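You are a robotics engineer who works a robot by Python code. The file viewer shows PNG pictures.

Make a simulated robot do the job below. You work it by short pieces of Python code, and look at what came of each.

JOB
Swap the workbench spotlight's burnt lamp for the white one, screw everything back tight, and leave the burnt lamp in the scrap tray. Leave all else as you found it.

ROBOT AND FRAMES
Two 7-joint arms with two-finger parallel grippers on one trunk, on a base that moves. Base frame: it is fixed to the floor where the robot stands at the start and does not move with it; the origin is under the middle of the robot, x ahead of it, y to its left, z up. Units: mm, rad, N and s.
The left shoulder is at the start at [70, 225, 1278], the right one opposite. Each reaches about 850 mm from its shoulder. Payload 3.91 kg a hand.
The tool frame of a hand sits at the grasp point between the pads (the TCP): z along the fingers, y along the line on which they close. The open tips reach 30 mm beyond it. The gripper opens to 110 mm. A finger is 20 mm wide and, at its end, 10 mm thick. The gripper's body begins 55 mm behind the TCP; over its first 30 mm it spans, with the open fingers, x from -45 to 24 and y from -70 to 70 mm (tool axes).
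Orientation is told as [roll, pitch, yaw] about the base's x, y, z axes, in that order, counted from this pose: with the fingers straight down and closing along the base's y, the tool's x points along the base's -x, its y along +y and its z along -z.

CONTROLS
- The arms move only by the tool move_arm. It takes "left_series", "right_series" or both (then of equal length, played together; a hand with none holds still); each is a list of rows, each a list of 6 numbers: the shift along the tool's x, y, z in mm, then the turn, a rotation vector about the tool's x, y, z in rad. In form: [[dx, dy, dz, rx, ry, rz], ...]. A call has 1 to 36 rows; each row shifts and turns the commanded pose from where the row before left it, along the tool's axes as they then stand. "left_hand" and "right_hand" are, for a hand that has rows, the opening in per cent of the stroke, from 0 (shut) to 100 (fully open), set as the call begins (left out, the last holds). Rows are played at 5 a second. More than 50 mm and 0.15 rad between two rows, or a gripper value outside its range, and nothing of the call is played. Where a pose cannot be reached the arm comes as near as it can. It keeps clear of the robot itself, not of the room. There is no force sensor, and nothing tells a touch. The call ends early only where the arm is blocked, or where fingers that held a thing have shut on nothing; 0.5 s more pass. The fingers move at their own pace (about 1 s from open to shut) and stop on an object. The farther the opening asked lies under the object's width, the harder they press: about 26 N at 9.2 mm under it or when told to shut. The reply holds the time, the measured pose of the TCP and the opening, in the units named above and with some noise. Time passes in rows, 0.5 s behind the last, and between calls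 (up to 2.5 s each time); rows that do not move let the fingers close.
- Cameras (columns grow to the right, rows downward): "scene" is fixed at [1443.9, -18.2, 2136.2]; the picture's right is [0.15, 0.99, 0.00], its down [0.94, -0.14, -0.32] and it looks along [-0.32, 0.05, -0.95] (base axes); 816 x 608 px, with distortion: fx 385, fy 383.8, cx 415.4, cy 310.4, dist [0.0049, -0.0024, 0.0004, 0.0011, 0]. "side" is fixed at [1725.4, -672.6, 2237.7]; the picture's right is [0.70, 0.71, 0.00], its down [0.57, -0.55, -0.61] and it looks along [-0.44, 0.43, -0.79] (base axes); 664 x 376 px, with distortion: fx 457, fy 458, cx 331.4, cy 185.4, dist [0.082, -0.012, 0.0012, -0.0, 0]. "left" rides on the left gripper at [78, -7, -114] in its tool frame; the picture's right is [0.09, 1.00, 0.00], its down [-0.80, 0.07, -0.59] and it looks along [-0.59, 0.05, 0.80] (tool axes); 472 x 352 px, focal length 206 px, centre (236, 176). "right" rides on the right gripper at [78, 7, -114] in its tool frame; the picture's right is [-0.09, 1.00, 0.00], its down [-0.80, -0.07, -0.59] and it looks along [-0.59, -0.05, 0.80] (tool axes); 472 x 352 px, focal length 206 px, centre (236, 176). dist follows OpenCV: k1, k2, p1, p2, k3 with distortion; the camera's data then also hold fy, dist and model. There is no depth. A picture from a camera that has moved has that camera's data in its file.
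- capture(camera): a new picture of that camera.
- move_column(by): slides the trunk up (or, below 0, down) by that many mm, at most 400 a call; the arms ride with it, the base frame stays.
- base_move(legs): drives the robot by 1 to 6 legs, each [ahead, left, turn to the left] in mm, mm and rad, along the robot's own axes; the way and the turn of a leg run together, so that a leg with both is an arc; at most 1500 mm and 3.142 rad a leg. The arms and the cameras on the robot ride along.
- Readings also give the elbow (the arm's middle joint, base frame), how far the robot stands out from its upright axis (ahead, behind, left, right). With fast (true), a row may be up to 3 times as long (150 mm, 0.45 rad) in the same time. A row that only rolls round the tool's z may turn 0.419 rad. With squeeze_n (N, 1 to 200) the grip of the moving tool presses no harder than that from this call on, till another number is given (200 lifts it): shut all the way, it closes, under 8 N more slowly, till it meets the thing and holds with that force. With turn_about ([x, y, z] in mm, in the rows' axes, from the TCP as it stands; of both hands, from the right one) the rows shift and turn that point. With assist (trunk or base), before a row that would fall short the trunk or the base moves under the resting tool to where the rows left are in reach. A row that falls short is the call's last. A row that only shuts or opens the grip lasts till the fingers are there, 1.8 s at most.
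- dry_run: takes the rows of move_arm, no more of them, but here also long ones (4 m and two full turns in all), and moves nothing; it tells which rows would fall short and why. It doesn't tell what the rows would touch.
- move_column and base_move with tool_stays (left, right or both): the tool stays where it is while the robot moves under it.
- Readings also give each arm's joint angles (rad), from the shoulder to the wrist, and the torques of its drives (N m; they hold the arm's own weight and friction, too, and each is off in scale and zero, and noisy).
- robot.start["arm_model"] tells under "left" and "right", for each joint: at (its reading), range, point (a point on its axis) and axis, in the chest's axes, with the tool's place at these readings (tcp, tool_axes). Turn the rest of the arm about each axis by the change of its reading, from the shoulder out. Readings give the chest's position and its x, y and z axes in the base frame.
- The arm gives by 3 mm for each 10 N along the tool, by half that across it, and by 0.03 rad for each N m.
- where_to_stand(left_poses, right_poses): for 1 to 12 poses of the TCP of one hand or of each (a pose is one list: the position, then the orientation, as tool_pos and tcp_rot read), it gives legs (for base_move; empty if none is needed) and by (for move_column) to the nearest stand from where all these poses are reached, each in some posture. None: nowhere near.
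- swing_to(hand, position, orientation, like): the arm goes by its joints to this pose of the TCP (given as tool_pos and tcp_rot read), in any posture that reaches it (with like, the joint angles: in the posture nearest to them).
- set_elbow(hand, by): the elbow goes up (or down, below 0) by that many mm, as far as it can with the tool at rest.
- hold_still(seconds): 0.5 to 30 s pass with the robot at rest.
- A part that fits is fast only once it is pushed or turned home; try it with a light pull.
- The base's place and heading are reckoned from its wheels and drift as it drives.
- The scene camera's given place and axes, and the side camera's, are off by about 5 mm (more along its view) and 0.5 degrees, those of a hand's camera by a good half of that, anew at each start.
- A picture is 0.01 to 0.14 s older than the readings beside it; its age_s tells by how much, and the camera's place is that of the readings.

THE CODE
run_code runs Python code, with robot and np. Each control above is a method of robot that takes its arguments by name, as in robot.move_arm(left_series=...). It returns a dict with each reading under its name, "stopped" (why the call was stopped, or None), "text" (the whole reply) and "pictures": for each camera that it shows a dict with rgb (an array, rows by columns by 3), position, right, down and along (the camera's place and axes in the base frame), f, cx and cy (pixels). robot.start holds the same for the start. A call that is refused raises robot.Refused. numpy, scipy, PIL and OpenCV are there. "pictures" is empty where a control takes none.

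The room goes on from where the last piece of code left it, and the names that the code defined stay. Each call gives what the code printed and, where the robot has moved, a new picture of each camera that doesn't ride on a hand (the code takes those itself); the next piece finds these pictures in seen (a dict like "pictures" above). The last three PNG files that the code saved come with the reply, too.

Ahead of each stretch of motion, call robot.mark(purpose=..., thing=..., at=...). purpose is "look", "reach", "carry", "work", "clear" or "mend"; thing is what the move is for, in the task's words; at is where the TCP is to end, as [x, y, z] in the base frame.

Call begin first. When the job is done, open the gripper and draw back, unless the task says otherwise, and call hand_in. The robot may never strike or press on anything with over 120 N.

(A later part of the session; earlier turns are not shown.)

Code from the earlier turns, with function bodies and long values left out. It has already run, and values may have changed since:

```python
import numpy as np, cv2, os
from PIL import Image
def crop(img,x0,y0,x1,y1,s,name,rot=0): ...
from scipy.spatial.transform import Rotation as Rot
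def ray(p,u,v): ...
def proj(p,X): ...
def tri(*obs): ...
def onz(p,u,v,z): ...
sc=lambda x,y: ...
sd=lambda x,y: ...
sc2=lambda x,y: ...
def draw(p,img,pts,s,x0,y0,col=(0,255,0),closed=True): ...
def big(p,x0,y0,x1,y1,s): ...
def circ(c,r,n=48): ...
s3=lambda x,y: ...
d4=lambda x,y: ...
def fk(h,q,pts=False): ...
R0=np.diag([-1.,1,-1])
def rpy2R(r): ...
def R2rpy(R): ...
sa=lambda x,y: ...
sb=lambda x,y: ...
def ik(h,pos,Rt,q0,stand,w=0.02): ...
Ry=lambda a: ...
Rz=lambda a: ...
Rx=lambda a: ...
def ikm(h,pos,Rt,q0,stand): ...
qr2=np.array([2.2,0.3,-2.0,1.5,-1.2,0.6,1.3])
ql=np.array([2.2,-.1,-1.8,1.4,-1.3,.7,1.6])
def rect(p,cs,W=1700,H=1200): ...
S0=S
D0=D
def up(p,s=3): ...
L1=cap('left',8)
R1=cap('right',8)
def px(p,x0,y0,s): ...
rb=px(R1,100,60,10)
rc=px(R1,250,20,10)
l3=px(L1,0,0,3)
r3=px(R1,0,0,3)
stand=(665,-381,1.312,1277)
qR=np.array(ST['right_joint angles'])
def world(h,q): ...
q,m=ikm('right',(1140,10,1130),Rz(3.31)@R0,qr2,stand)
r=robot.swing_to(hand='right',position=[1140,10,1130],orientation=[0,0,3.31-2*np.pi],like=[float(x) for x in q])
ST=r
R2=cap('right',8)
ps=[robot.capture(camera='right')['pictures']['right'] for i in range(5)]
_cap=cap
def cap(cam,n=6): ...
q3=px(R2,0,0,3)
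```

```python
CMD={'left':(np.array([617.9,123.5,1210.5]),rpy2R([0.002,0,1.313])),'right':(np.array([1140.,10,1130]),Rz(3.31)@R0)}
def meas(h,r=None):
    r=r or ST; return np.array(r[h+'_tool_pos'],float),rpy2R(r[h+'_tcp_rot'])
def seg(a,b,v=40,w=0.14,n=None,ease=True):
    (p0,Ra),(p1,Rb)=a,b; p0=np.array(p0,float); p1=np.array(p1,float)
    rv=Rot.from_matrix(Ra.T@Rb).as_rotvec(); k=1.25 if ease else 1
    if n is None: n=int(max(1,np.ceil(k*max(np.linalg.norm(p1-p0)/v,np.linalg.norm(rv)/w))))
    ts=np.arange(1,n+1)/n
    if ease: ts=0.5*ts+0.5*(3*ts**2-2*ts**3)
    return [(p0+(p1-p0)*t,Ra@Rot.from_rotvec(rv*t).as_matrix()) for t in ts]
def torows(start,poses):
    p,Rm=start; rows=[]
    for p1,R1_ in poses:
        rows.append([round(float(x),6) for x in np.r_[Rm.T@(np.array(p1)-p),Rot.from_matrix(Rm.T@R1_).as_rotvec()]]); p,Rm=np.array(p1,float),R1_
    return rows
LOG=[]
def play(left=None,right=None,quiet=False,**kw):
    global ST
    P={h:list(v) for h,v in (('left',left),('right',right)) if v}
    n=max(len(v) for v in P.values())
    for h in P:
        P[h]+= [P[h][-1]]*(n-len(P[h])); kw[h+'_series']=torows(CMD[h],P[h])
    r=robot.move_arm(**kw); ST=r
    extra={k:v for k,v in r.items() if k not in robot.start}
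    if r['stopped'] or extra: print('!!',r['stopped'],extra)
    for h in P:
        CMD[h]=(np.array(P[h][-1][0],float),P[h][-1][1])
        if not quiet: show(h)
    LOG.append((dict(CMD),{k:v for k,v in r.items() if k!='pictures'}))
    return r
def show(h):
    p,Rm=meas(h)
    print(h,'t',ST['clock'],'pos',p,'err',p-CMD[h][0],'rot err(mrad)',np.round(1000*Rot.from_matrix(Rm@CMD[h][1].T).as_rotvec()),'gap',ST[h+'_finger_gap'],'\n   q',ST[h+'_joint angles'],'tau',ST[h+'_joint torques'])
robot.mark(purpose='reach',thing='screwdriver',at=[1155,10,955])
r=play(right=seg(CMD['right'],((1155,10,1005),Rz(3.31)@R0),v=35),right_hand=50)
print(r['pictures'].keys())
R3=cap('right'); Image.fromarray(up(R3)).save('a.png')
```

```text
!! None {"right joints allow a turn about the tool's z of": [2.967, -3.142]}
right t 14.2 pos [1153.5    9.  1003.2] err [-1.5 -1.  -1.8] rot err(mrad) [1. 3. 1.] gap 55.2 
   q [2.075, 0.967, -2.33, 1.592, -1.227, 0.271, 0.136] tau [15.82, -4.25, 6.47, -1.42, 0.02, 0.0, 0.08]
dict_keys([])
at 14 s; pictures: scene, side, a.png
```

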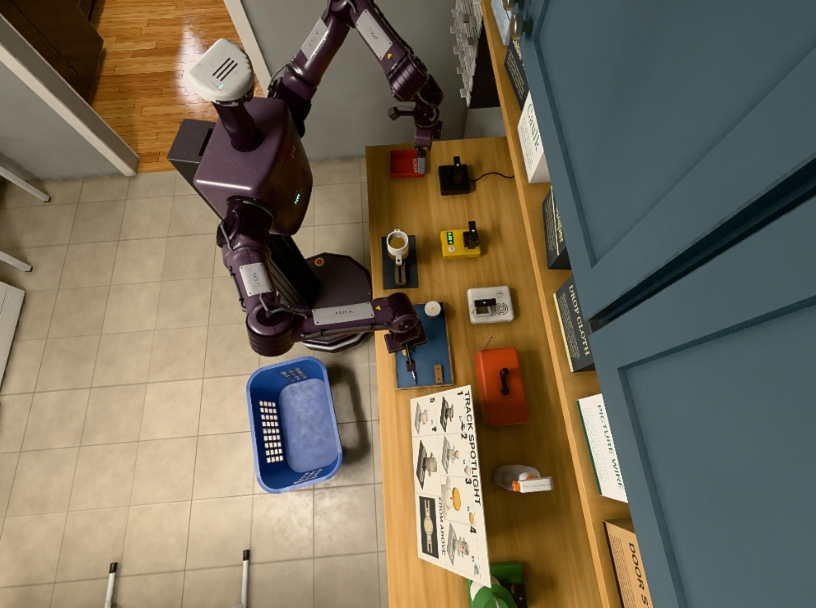

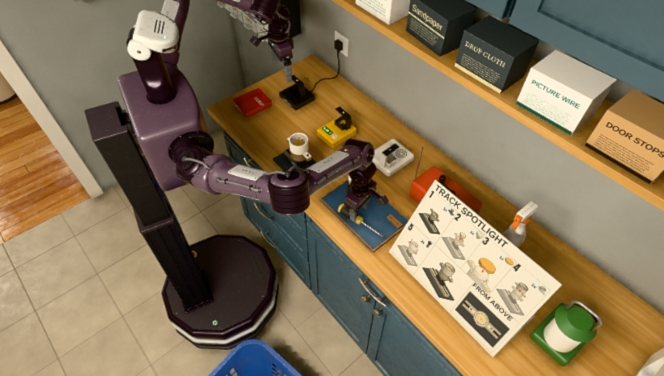

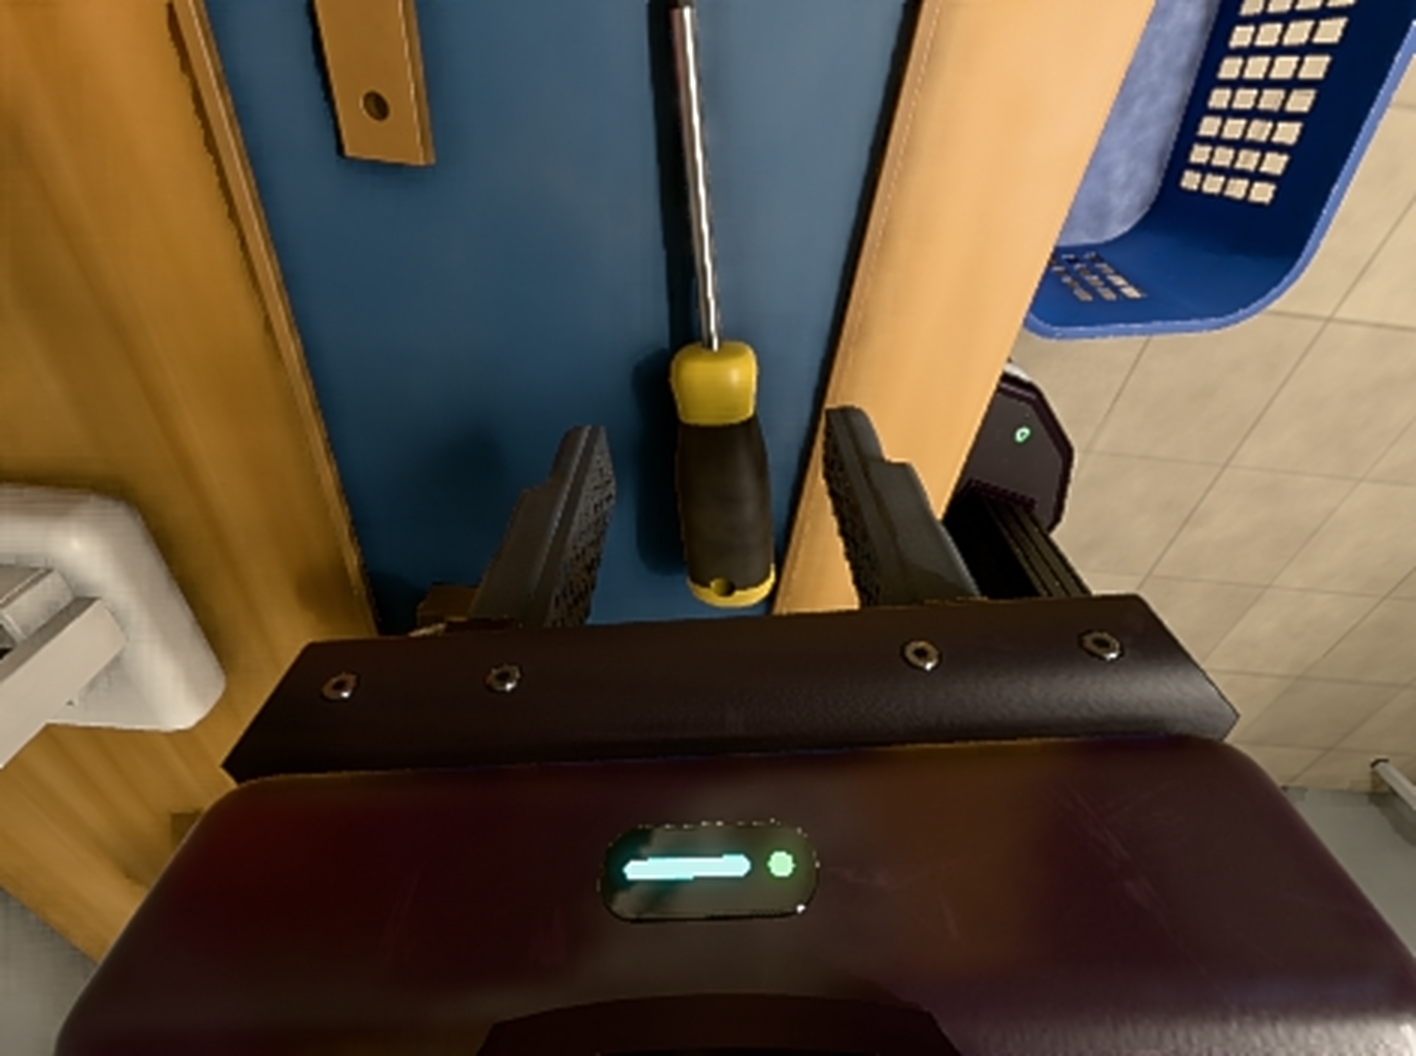

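```python
t3=px(R3,0,0,3)
print('hang',tri(q3(720,399),t3(722,586)),tri(rb(722,410),q3(720,399),t3(722,586)))
print('hole',tri(q3(505,51),t3(376,104))); print('blk',tri(q3(483,87),t3(343,155)),tri(q3(536,91),t3(435,165)))
for n,o,z in [('sh',t3(682,8),934),('sh',t3(711,348),935),('c',t3(671,372),935),('c',t3(758,368),935),('c',t3(678,422),935),('c',t3(756,416),935),('h',t3(676,485),936),('h',t3(770,480),936),('h',t3(688,580),936),('h',t3(776,570),936),('rim',t3(921,0),924),('rim',t3(829,400),924)]:
    print(n,onz(*o,z))
# tool-frame camera model
def toolcam(h):
    p=robot.start['pictures'][h]; pos,Rm=meas(h,robot.start)
    return dict(position=Rm.T@(p['position']-pos),right=Rm.T@p['right'],down=Rm.T@p['down'],along=Rm.T@p['along'],f=206.2,cx=235.5,cy=175.5)
TC={h:toolcam(h) for h in('left','right')}
for h in TC: print({k:np.round(v,4).tolist() for k,v in TC[h].items()})
print((proj(TC['right'],[[10,-27.6,30],[-10,-27.6,30],[10,27.6,30],[-10,27.6,30]])+.5)*3)
a=big(R3,160,100,320,220,9)
for s in(-1,1): draw(TC['right'],a,[[10,s*27.6,-30],[10,s*27.6,30],[-10,s*27.6,30],[-10,s*27.6,-30]],9,160,100)
Image.fromarray(a).save('a.png')
```

```text
hang (array([1084.95,   -0.55,  952.29]), array([0.25, 0.25])) (array([1085.23,    0.18,  953.02]), array([1.38, 0.43, 0.96]))
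hole (array([1217.7 ,   98.85,  928.84]), array([0.34, 0.34]))
blk (array([1205.52,  108.91,  930.72]), array([0.84, 0.84])) (array([1204.93,   88.57,  923.54]), array([0.03, 0.03]))
sh [1242.51   23.19  934.  ]
sh [1164.75    9.94  935.  ]
c [1156.16   21.59  935.  ]
c [1159.68   -4.98  935.  ]
c [1139.31   18.53  935.  ]
c [1143.56   -6.45  935.  ]
h [1115.67   17.92  936.  ]
h [1120.44  -14.23  936.  ]
h [1072.39   11.02  936.  ]
h [1080.35  -22.28  936.  ]
rim [1249.2   -32.91  924.  ]
rim [1146.14  -31.5   924.  ]
{'position': [77.1148, -5.1, -114.7229], 'right': [0.0874, 0.9961, -0.0], 'down': [-0.8016, 0.0704, -0.5938], 'along': [-0.5914, 0.0519, 0.8047], 'f': 206.2, 'cx': 235.5, 'cy': 175.5}
{'position': [78.5072, 6.1784, -113.3215], 'right': [-0.0893, 0.996, 0.0007], 'down': [-0.8009, -0.0714, -0.5945], 'along': [-0.5921, -0.0536, 0.8041], 'f': 206.2, 'cx': 235.5, 'cy': 175.5}
[[600.37 418.41]
 [614.41 484.54]
 [818.22 400.55]
 [817.01 469.13]]
at 14 s; pictures: a.png
```

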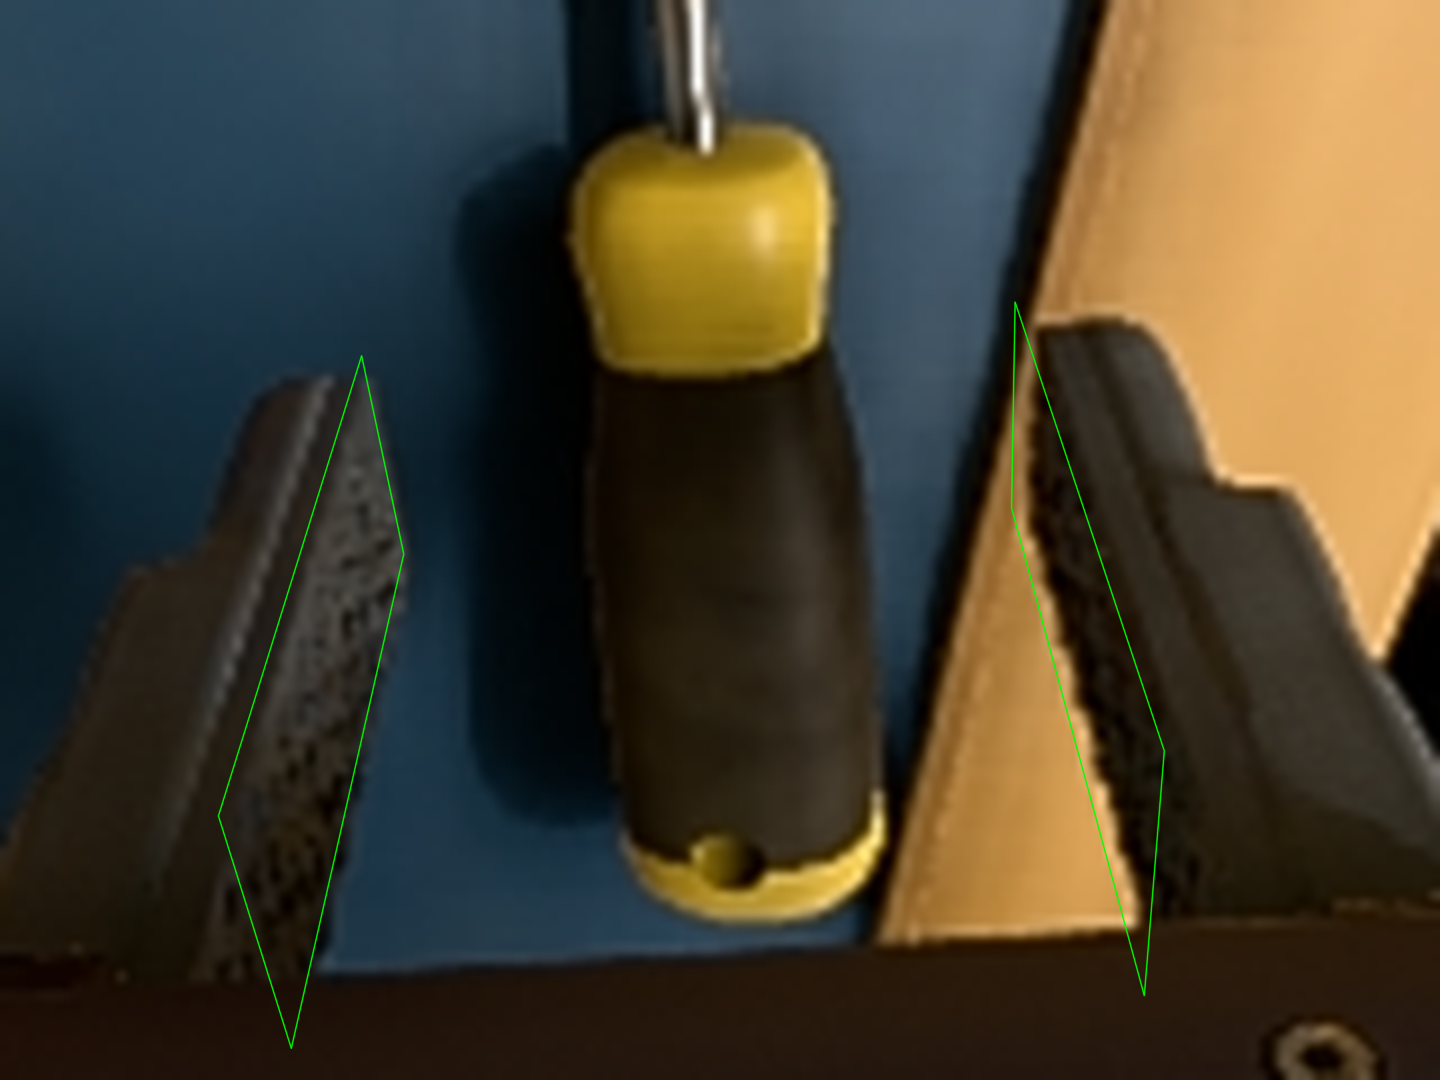

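```python
def mkTC(s):
    al=np.array([-0.5917,-s*0.0525,0.8045]); al/=np.linalg.norm(al)
    rt=np.array([-s*0.0884,0.9961,0]); rt-=al*(rt@al); rt/=np.linalg.norm(rt)
    return dict(position=np.array([78,s*6.9,-114.]),right=rt,down=np.cross(al,rt),along=al,f=206.2,cx=235.5,cy=175.5)
TC={'left':mkTC(-1),'right':mkTC(1)}
def cR(p): return np.stack([p['right'],p['down'],p['along']],1)
def toolpose(p):
    t=TC[p['hand']]; Rm=Rot.from_matrix(cR(p)@cR(t).T).as_matrix(); return p['position']-Rm@t['position'],Rm
for p in (L1,R1,R2,R3): a,b=toolpose(p); print(a,np.round(R2rpy(b),4).tolist())
DRV=(np.array([1152,9.2,957.5]),Rz(3.312)@R0)
r=play(right=seg(CMD['right'],DRV,v=20),right_hand=42)
R4=cap('right',2); print(toolpose(R4)[0])
r=play(right=[DRV],right_hand=0)
R5=cap('right'); Image.fromarray(up(R5)).save('a.png'); print(toolpose(R5)[0])
```

```text
[ 620.05  123.68 1209.91] [0.0009, 0.0012, 1.3134]
[ 959.19    6.38 1234.94] [0.0003, 0.002, 1.3141]
[1140.03   10.84 1129.38] [0.0025, -0.0026, -2.9699]
[1153.65    9.69 1003.1 ] [-0.0035, -0.0022, -2.9707]
!! None {"right joints allow a turn about the tool's z of": [2.967, -3.142]}
right t 15.2 pos [1149.7   10.3  957.6] err [-2.3  1.1  0.1] rot err(mrad) [-2.  3.  1.] gap 46.5 
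   q [1.874, 0.981, -2.201, 1.541, -1.201, 0.18, 0.112] tau [12.93, -3.18, 5.8, -0.83, 0.17, 0.07, 0.05]
[1151.3     9.63  956.51]
!! None {"right joints allow a turn about the tool's z of": [2.967, -3.142]}
right t 16.0 pos [1150.7    8.6  958.1] err [-1.3 -0.6  0.6] rot err(mrad) [-4.  2.  0.] gap 26.3 
   q [1.874, 0.979, -2.201, 1.541, -1.203, 0.18, 0.112] tau [13.67, -3.26, 6.42, -1.13, 0.78, -0.01, -0.02]
[1151.01    7.12  957.19]
at 16 s; pictures: scene, side, a.png
```

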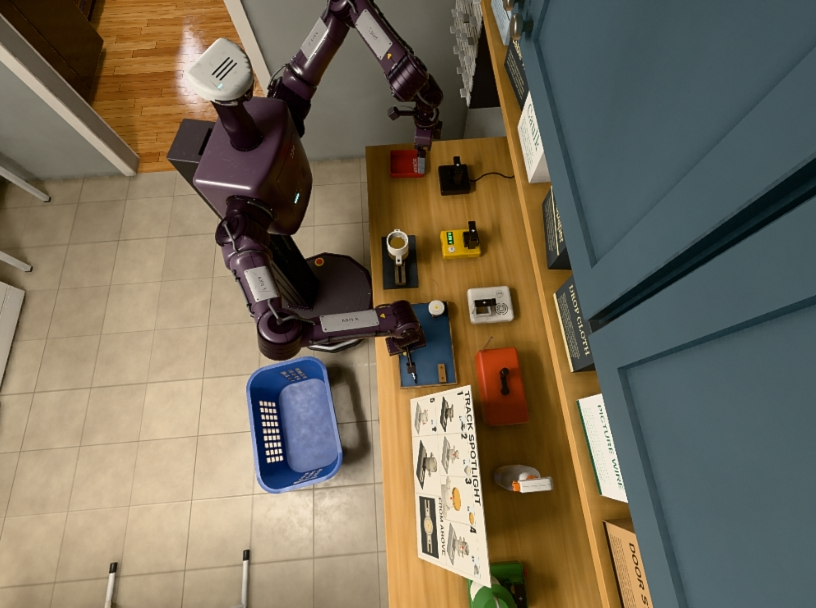

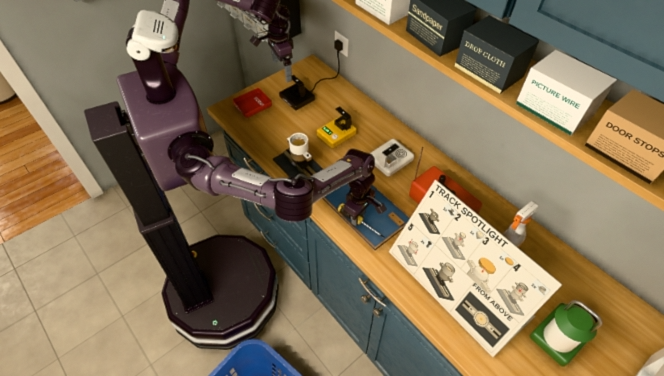

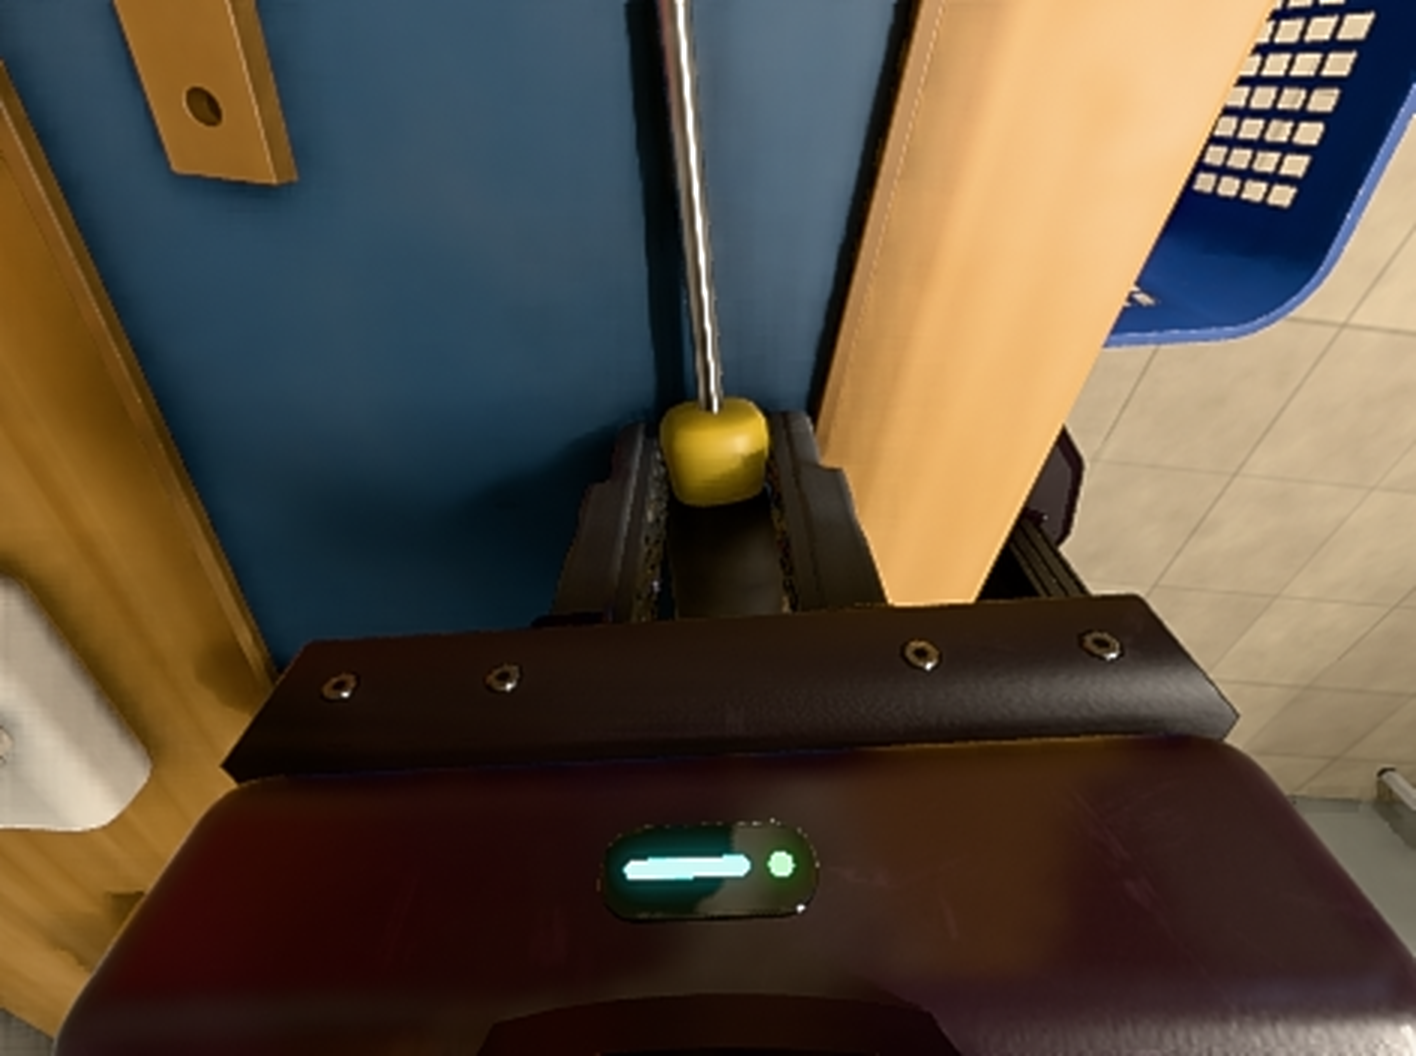

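```python
Image.fromarray(up(R4)).save('a.png')
S=cap('scene'); D=cap('side')
Image.fromarray(np.hstack([big(S0,380,290,470,400,8),big(S,380,290,470,400,8)])).save('b.png')
Image.fromarray(np.hstack([big(D0,310,160,410,260,8),big(D,310,160,410,260,8)])).save('c.png')
```

```text
at 16 s; pictures: a.png, b.png, c.png
```

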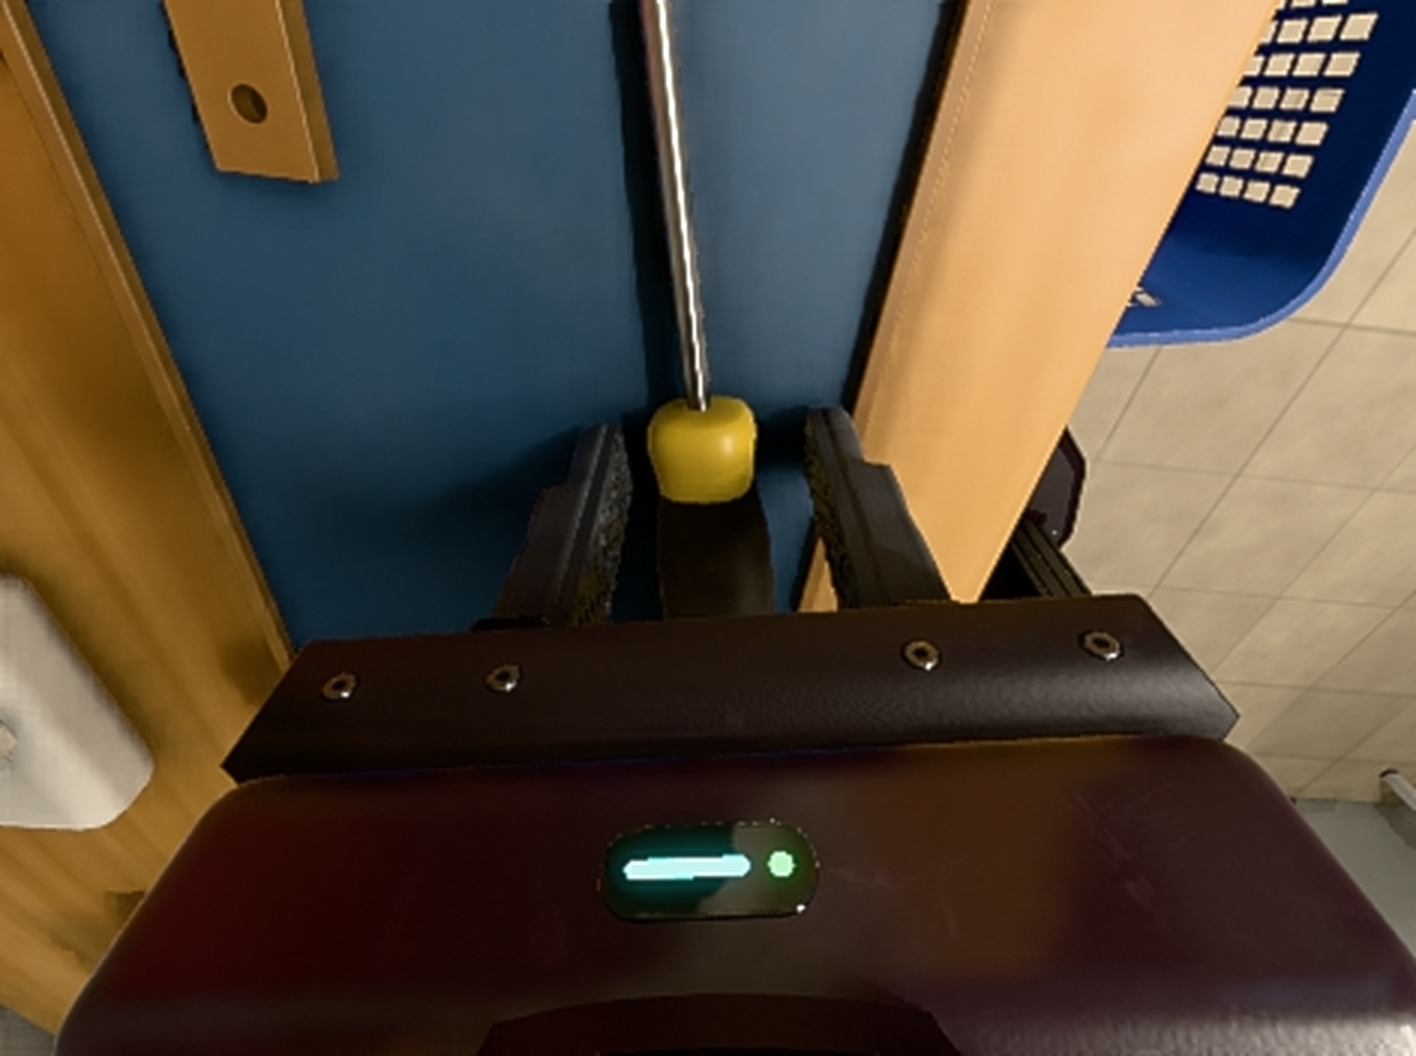

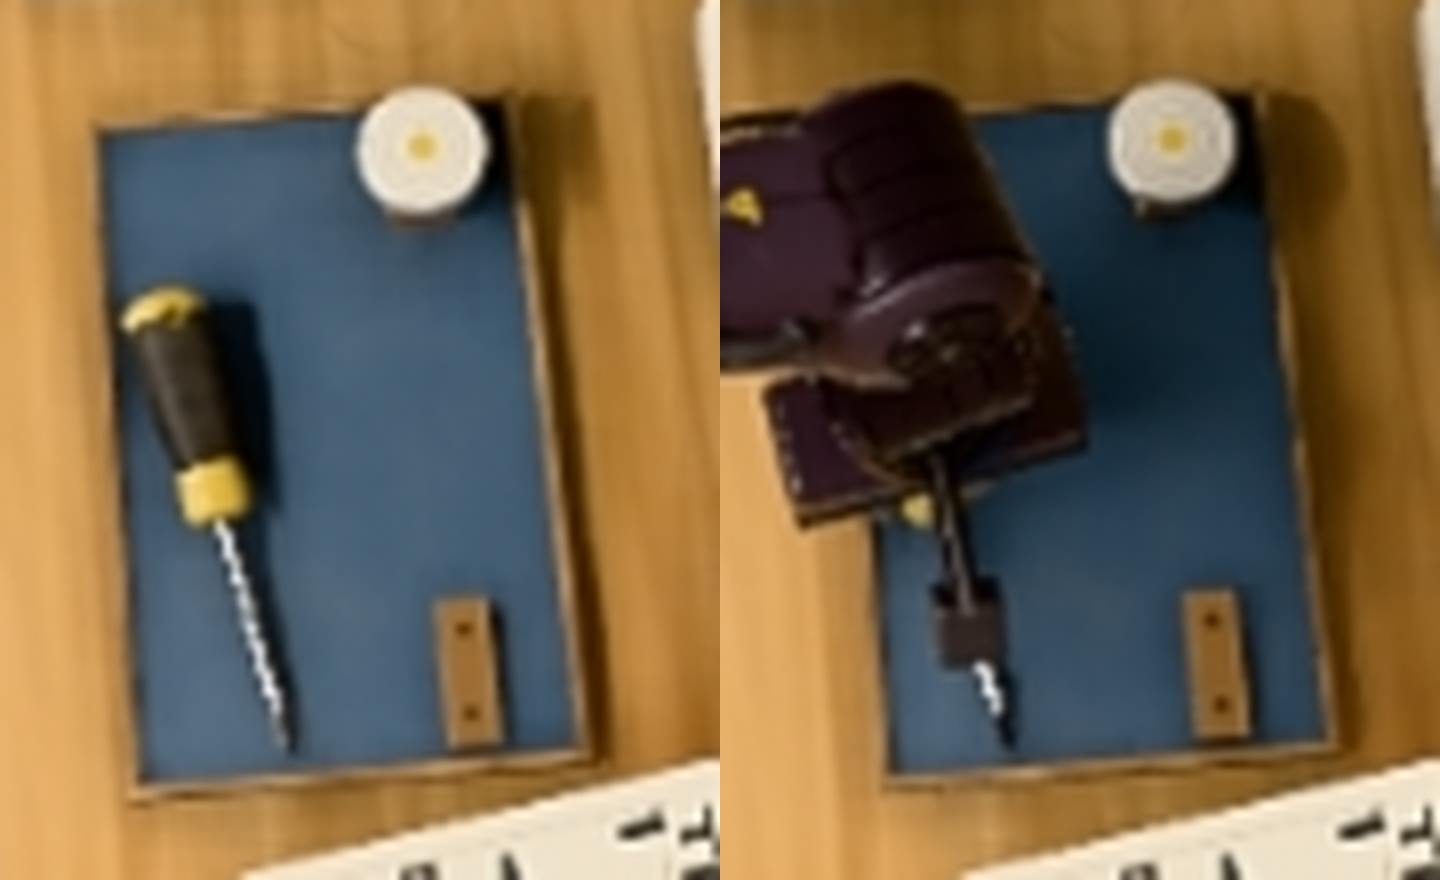

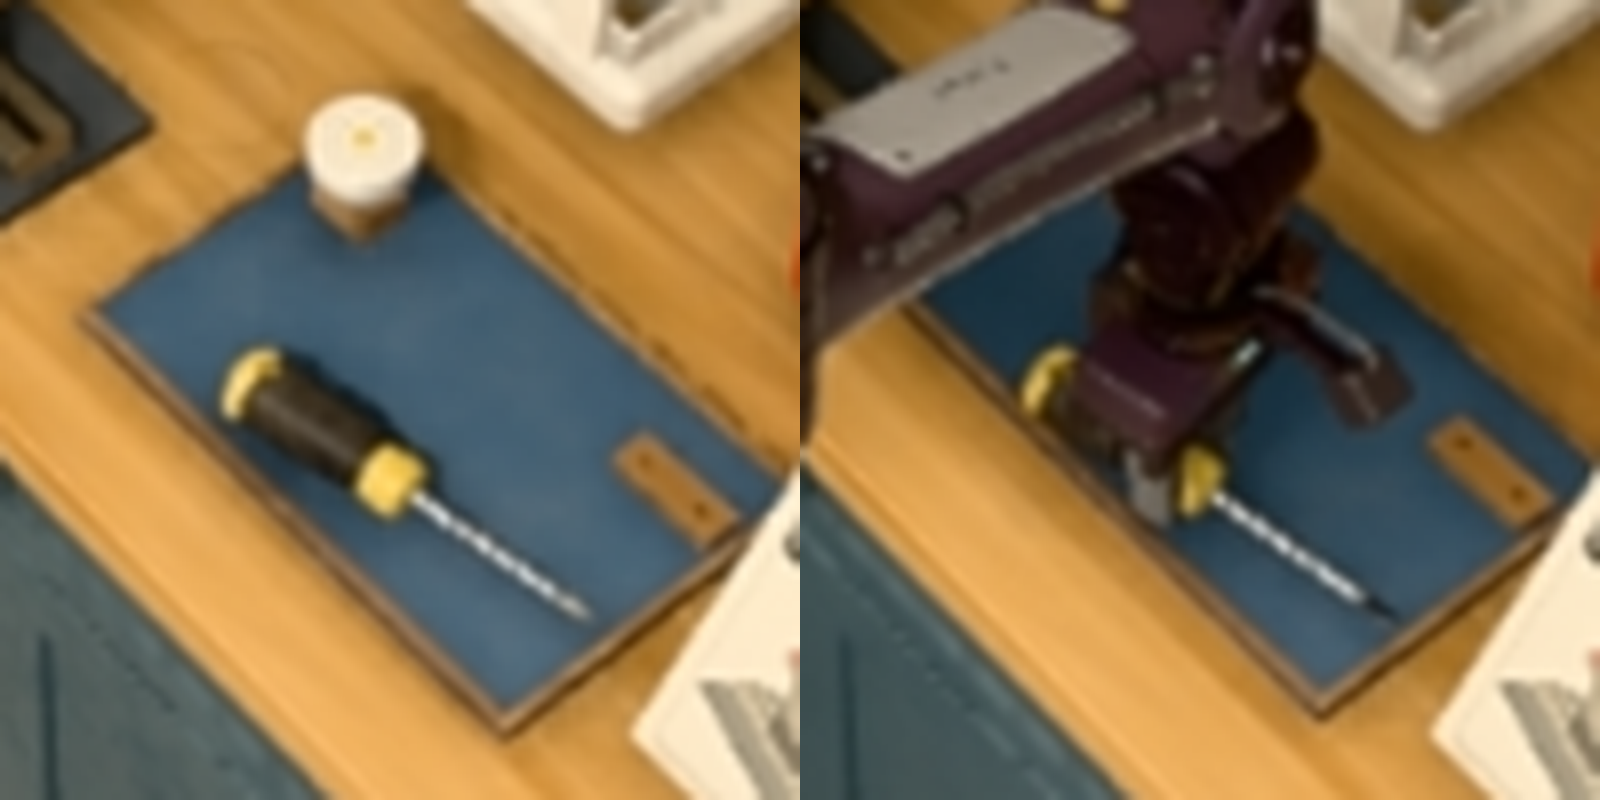

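```python
def bez(a,ctrl,b,v=42,w=0.14,n=None,rspan=(0,1)):
    pts=np.array([a[0]]+list(ctrl)+[b[0]],float); from scipy.special import comb
    t=np.linspace(0,1,400); k=len(pts)-1
    C=sum(comb(k,i)*((1-t)**(k-i)*t**i)[:,None]*pts[i] for i in range(k+1))
    s=np.r_[0,np.cumsum(np.linalg.norm(np.diff(C,axis=0),axis=1))]
    rv=Rot.from_matrix(a[1].T@b[1]).as_rotvec()
    if n is None: n=int(np.ceil(1.25*max(s[-1]/v,np.linalg.norm(rv)/w/(rspan[1]-rspan[0]))))
    ts=np.arange(1,n+1)/n; ts=0.5*ts+0.5*(3*ts**2-2*ts**3)
    return [(np.array([np.interp(u*s[-1],s,C[:,j]) for j in range(3)]),a[1]@Rot.from_rotvec(rv*np.clip((u-rspan[0])/(rspan[1]-rspan[0]),0,1)).as_matrix()) for u in ts]
def ori(az,tilt=0): return Rz(az)@Ry(-tilt)@R0
def play(left=None,right=None,quiet=False,dry=False,**kw):
    global ST
    P={h:list(v) for h,v in (('left',left),('right',right)) if v}
    n=max(len(v) for v in P.values())
    for h in P:
        P[h]+= [P[h][-1]]*(n-len(P[h])); kw[h+'_series']=torows(CMD[h],P[h])
    if dry: print(n,robot.dry_run(**kw)['text']); return
    r=robot.move_arm(**kw); ST=r
    extra={k:v for k,v in r.items() if k not in robot.start and 'joints allow' not in k}
    if r['stopped'] or extra: print('!!',r['stopped'],extra)
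    for h in P:
        CMD[h]=(np.array(P[h][-1][0],float),P[h][-1][1])
        if not quiet: show(h)
    LOG.append((dict(CMD),{k:v for k,v in r.items() if k!='pictures'}))
    return r
HR=(np.array([800.,0,1215]),ori(2.9,np.pi/4)); RL=ori(2.9-np.pi,np.pi/4)
pre=(HR[0]+HR[1]@[-47-90,0,21],RL)
print(ikm('left',pre[0],RL,ql,stand),ikm('right',*HR,qr2,stand))
pr=bez(CMD['right'],[(1152,9,1090),(1080,5,1200)],HR,rspan=(0.12,1))
pl=bez(CMD['left'],[],pre,n=len(pr))
play(left=pl,right=pr,dry=True)
```

```text
(array([ 2.31,  1.06, -1.72,  2.08, -0.9 ,  0.82,  1.56]), np.float64(0.44)) (array([ 1.99,  0.98, -1.61,  2.14, -0.86,  0.57,  1.51]), np.float64(0.37))
15 every row is in reach
at 16 s; pictures: scene, side
```

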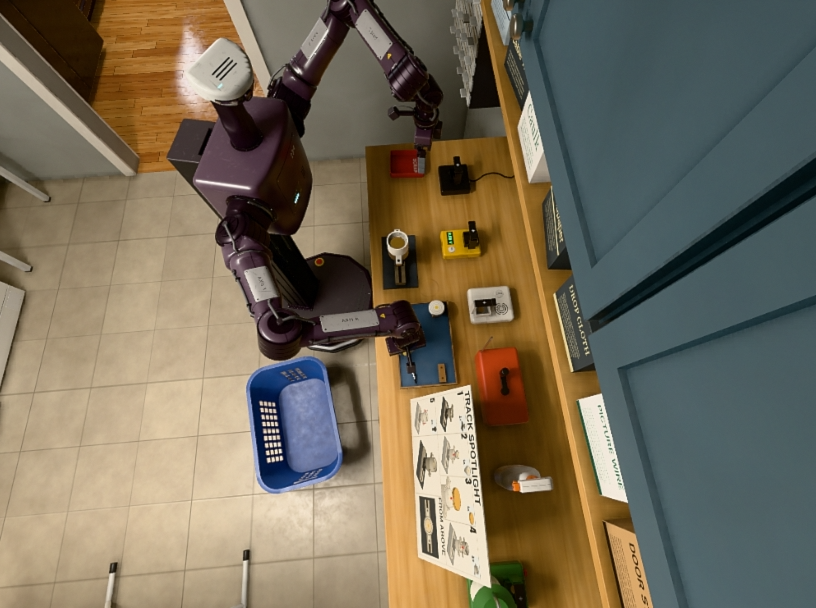

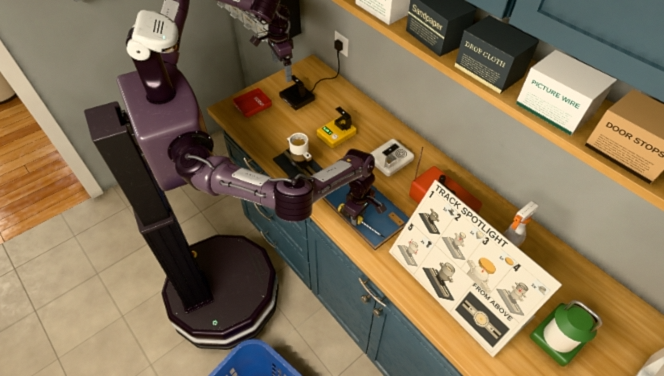

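```python
print([ (p+Rm@[104,0,21]).round().tolist() for p,Rm in pr])
robot.mark(purpose='carry',thing='screwdriver',at=[800,0,1215])
r=play(left=pl,right=pr,left_hand=55)
L6=cap('left'); R6=cap('right')
Image.fromarray(up(L6)).save('a.png'); Image.fromarray(up(R6)).save('b.png')
```

```text
[[1254.0, 27.0, 956.0], [1251.0, 27.0, 981.0], [1245.0, 25.0, 1008.0], [1232.0, 21.0, 1033.0], [1212.0, 17.0, 1058.0], [1184.0, 13.0, 1081.0], [1148.0, 9.0, 1099.0], [1108.0, 5.0, 1112.0], [1066.0, 1.0, 1120.0], [1024.0, -3.0, 1125.0], [982.0, -6.0, 1128.0], [944.0, -9.0, 1129.0], [909.0, -11.0, 1128.0], [880.0, -13.0, 1127.0], [857.0, -14.0, 1127.0]]
left t 20.2 pos [ 690.4   25.7 1297.1] err [-1.12 -1.03  0.08] rot err(mrad) [-4. -3.  5.] gap 60.6 
   q [2.449, 1.054, -1.888, 2.091, -0.791, 0.843, 1.614] tau [10.65, -4.53, 8.47, -4.84, 0.99, 0.1, -0.16]
right t 20.2 pos [ 798.    -0.  1214.3] err [-2.  -0.  -0.7] rot err(mrad) [-4. -3.  3.] gap 26.3 
   q [2.079, 0.984, -1.719, 2.147, -0.794, 0.592, 1.534] tau [12.65, -1.27, 7.46, -3.04, 1.53, 0.12, 0.06]
at 20 s; pictures: scene, side, a.png, b.png
```

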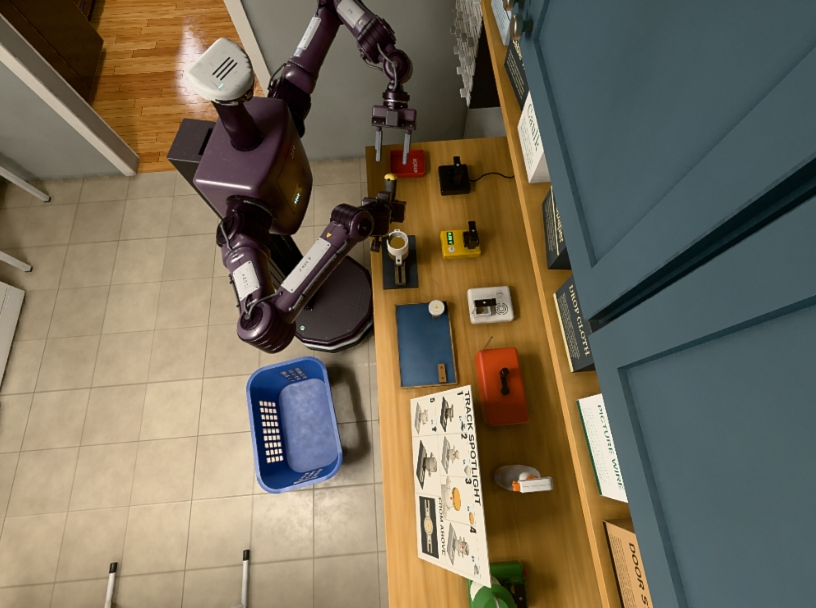

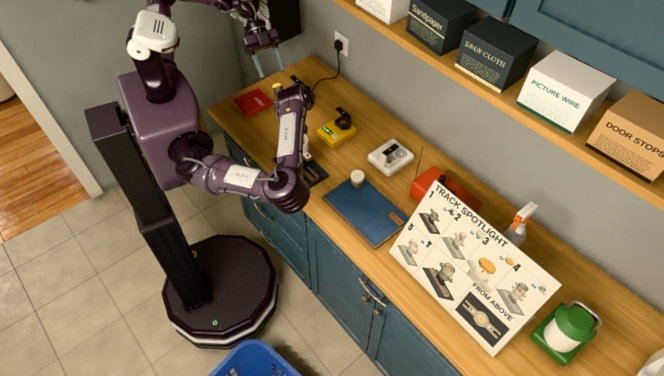

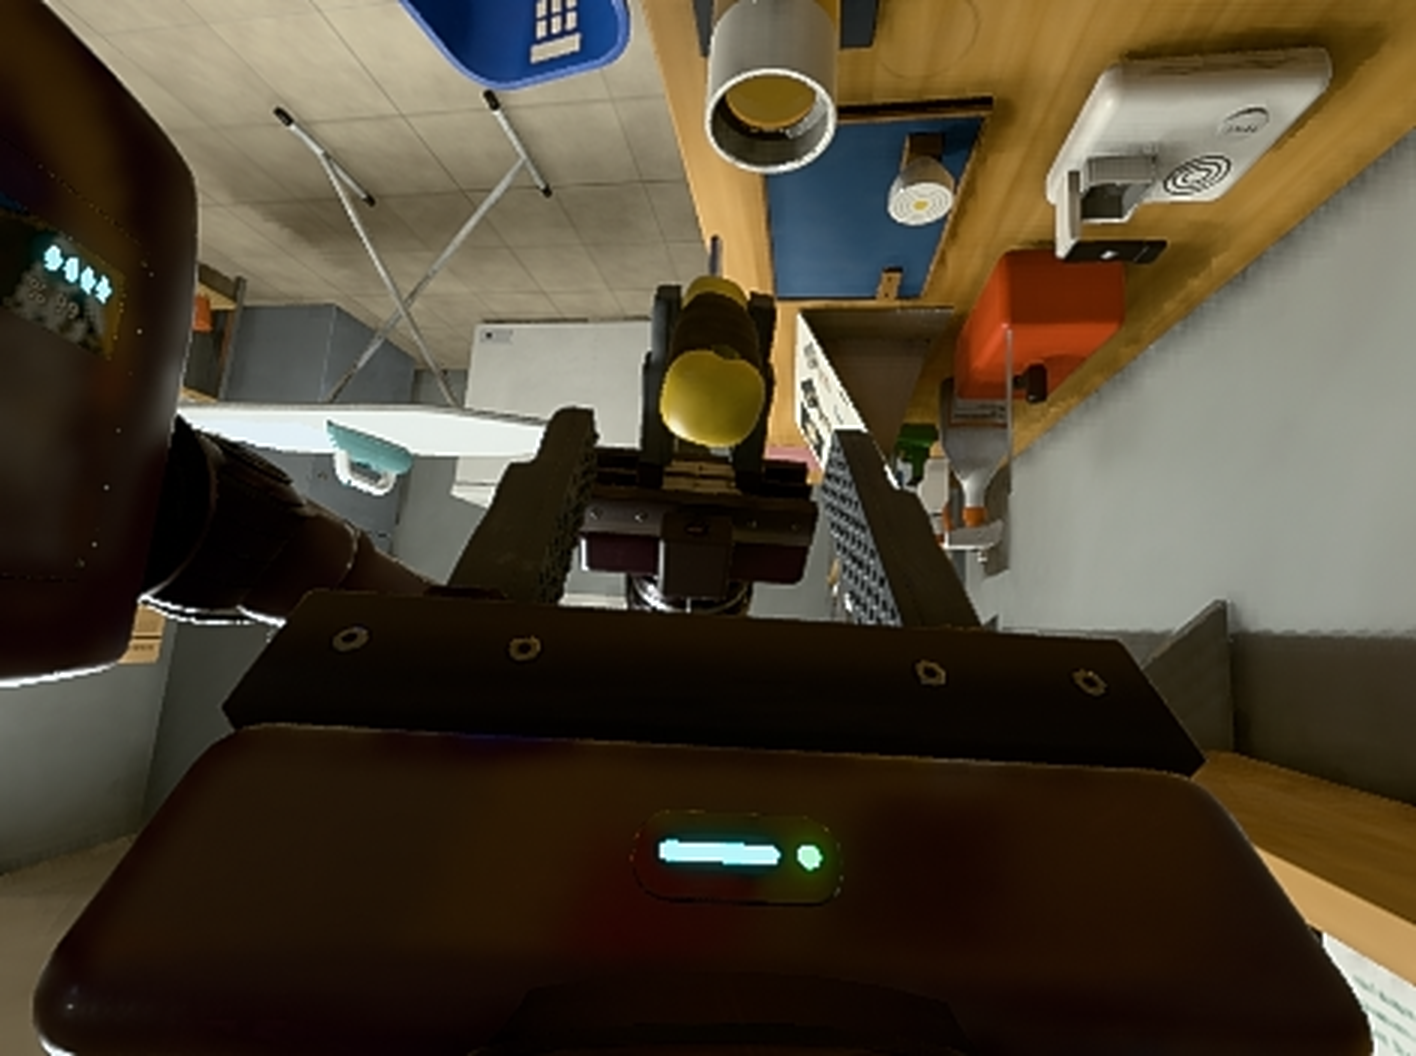

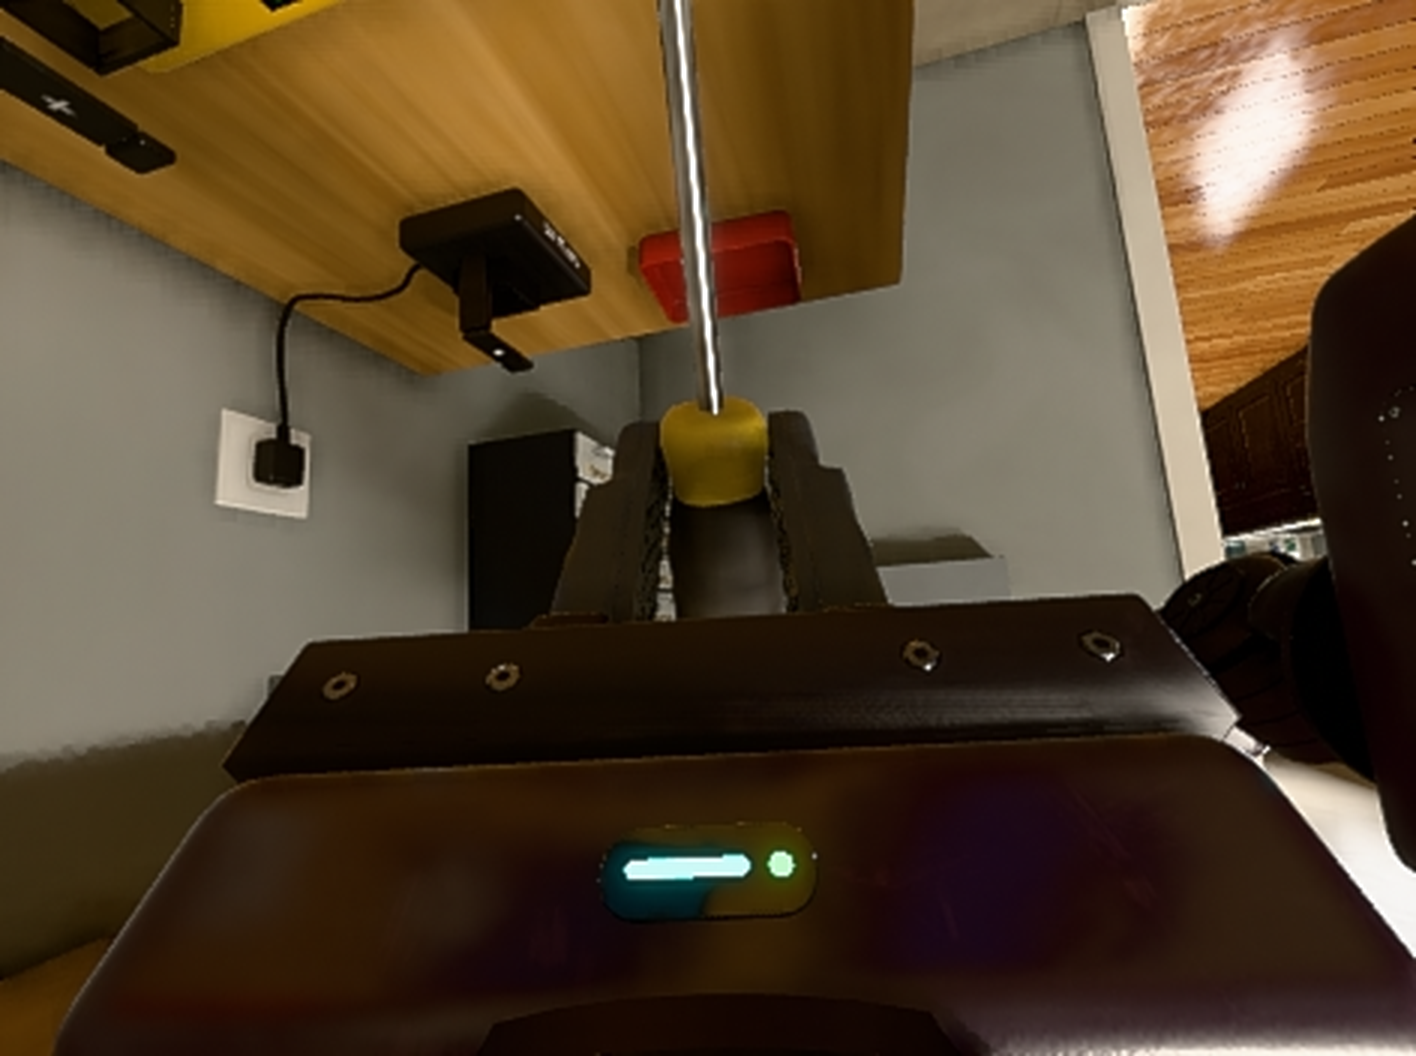

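```python
pR=(toolpose(R6)[0]+meas('right')[0])/2; RR=toolpose(R6)[1]
pL=(toolpose(L6)[0]+meas('left')[0])/2; RLm=toolpose(L6)[1]
print(pR,pL, RR.T@(pL-pR))
def gam(a,g=0.6): return (255*(a/255.)**g).astype(np.uint8)
a=gam(big(L6,195,65,285,175,12)); b=a.copy()
W=lambda X:np.atleast_2d(X)@RR.T+pR
t=np.linspace(0,2*np.pi,40)
def ring(x,r,z=21): return np.stack([x+0*t,r*np.cos(t),z+r*np.sin(t)],1)
draw(L6,a,W([[-79,0,21],[104,0,21]]),12,195,65)
for x,r_ in[(-72,16.5),(-35,16.5),(8,13.5),(104,1)]: draw(L6,a,W(ring(x,r_)),12,195,65)
for s in(-1,1): draw(L6,a,W([[-10,s*13.1,-30],[-10,s*13.1,30],[-10,s*23.1,30],[-10,s*23.1,-30]]),12,195,65,(255,0,0))
Image.fromarray(np.hstack([a,b])).save('a.png')
a=big(R6,200,0,290,210,6); b=a.copy()
for s in(-1,1): draw(TC['right'],a,[[13,s*3,21],[104,s*3,21]],6,200,0)
for x,r_ in[(8,13.5),(13,3)]: draw(TC['right'],a,ring(x,r_),6,200,0)
Image.fromarray(np.hstack([a,b])).save('b.png')
```

```text
[ 798.06    0.22 1213.44] [ 690.72   26.04 1297.02] [-137.19    0.65   18.83]
at 20 s; pictures: b.png
```

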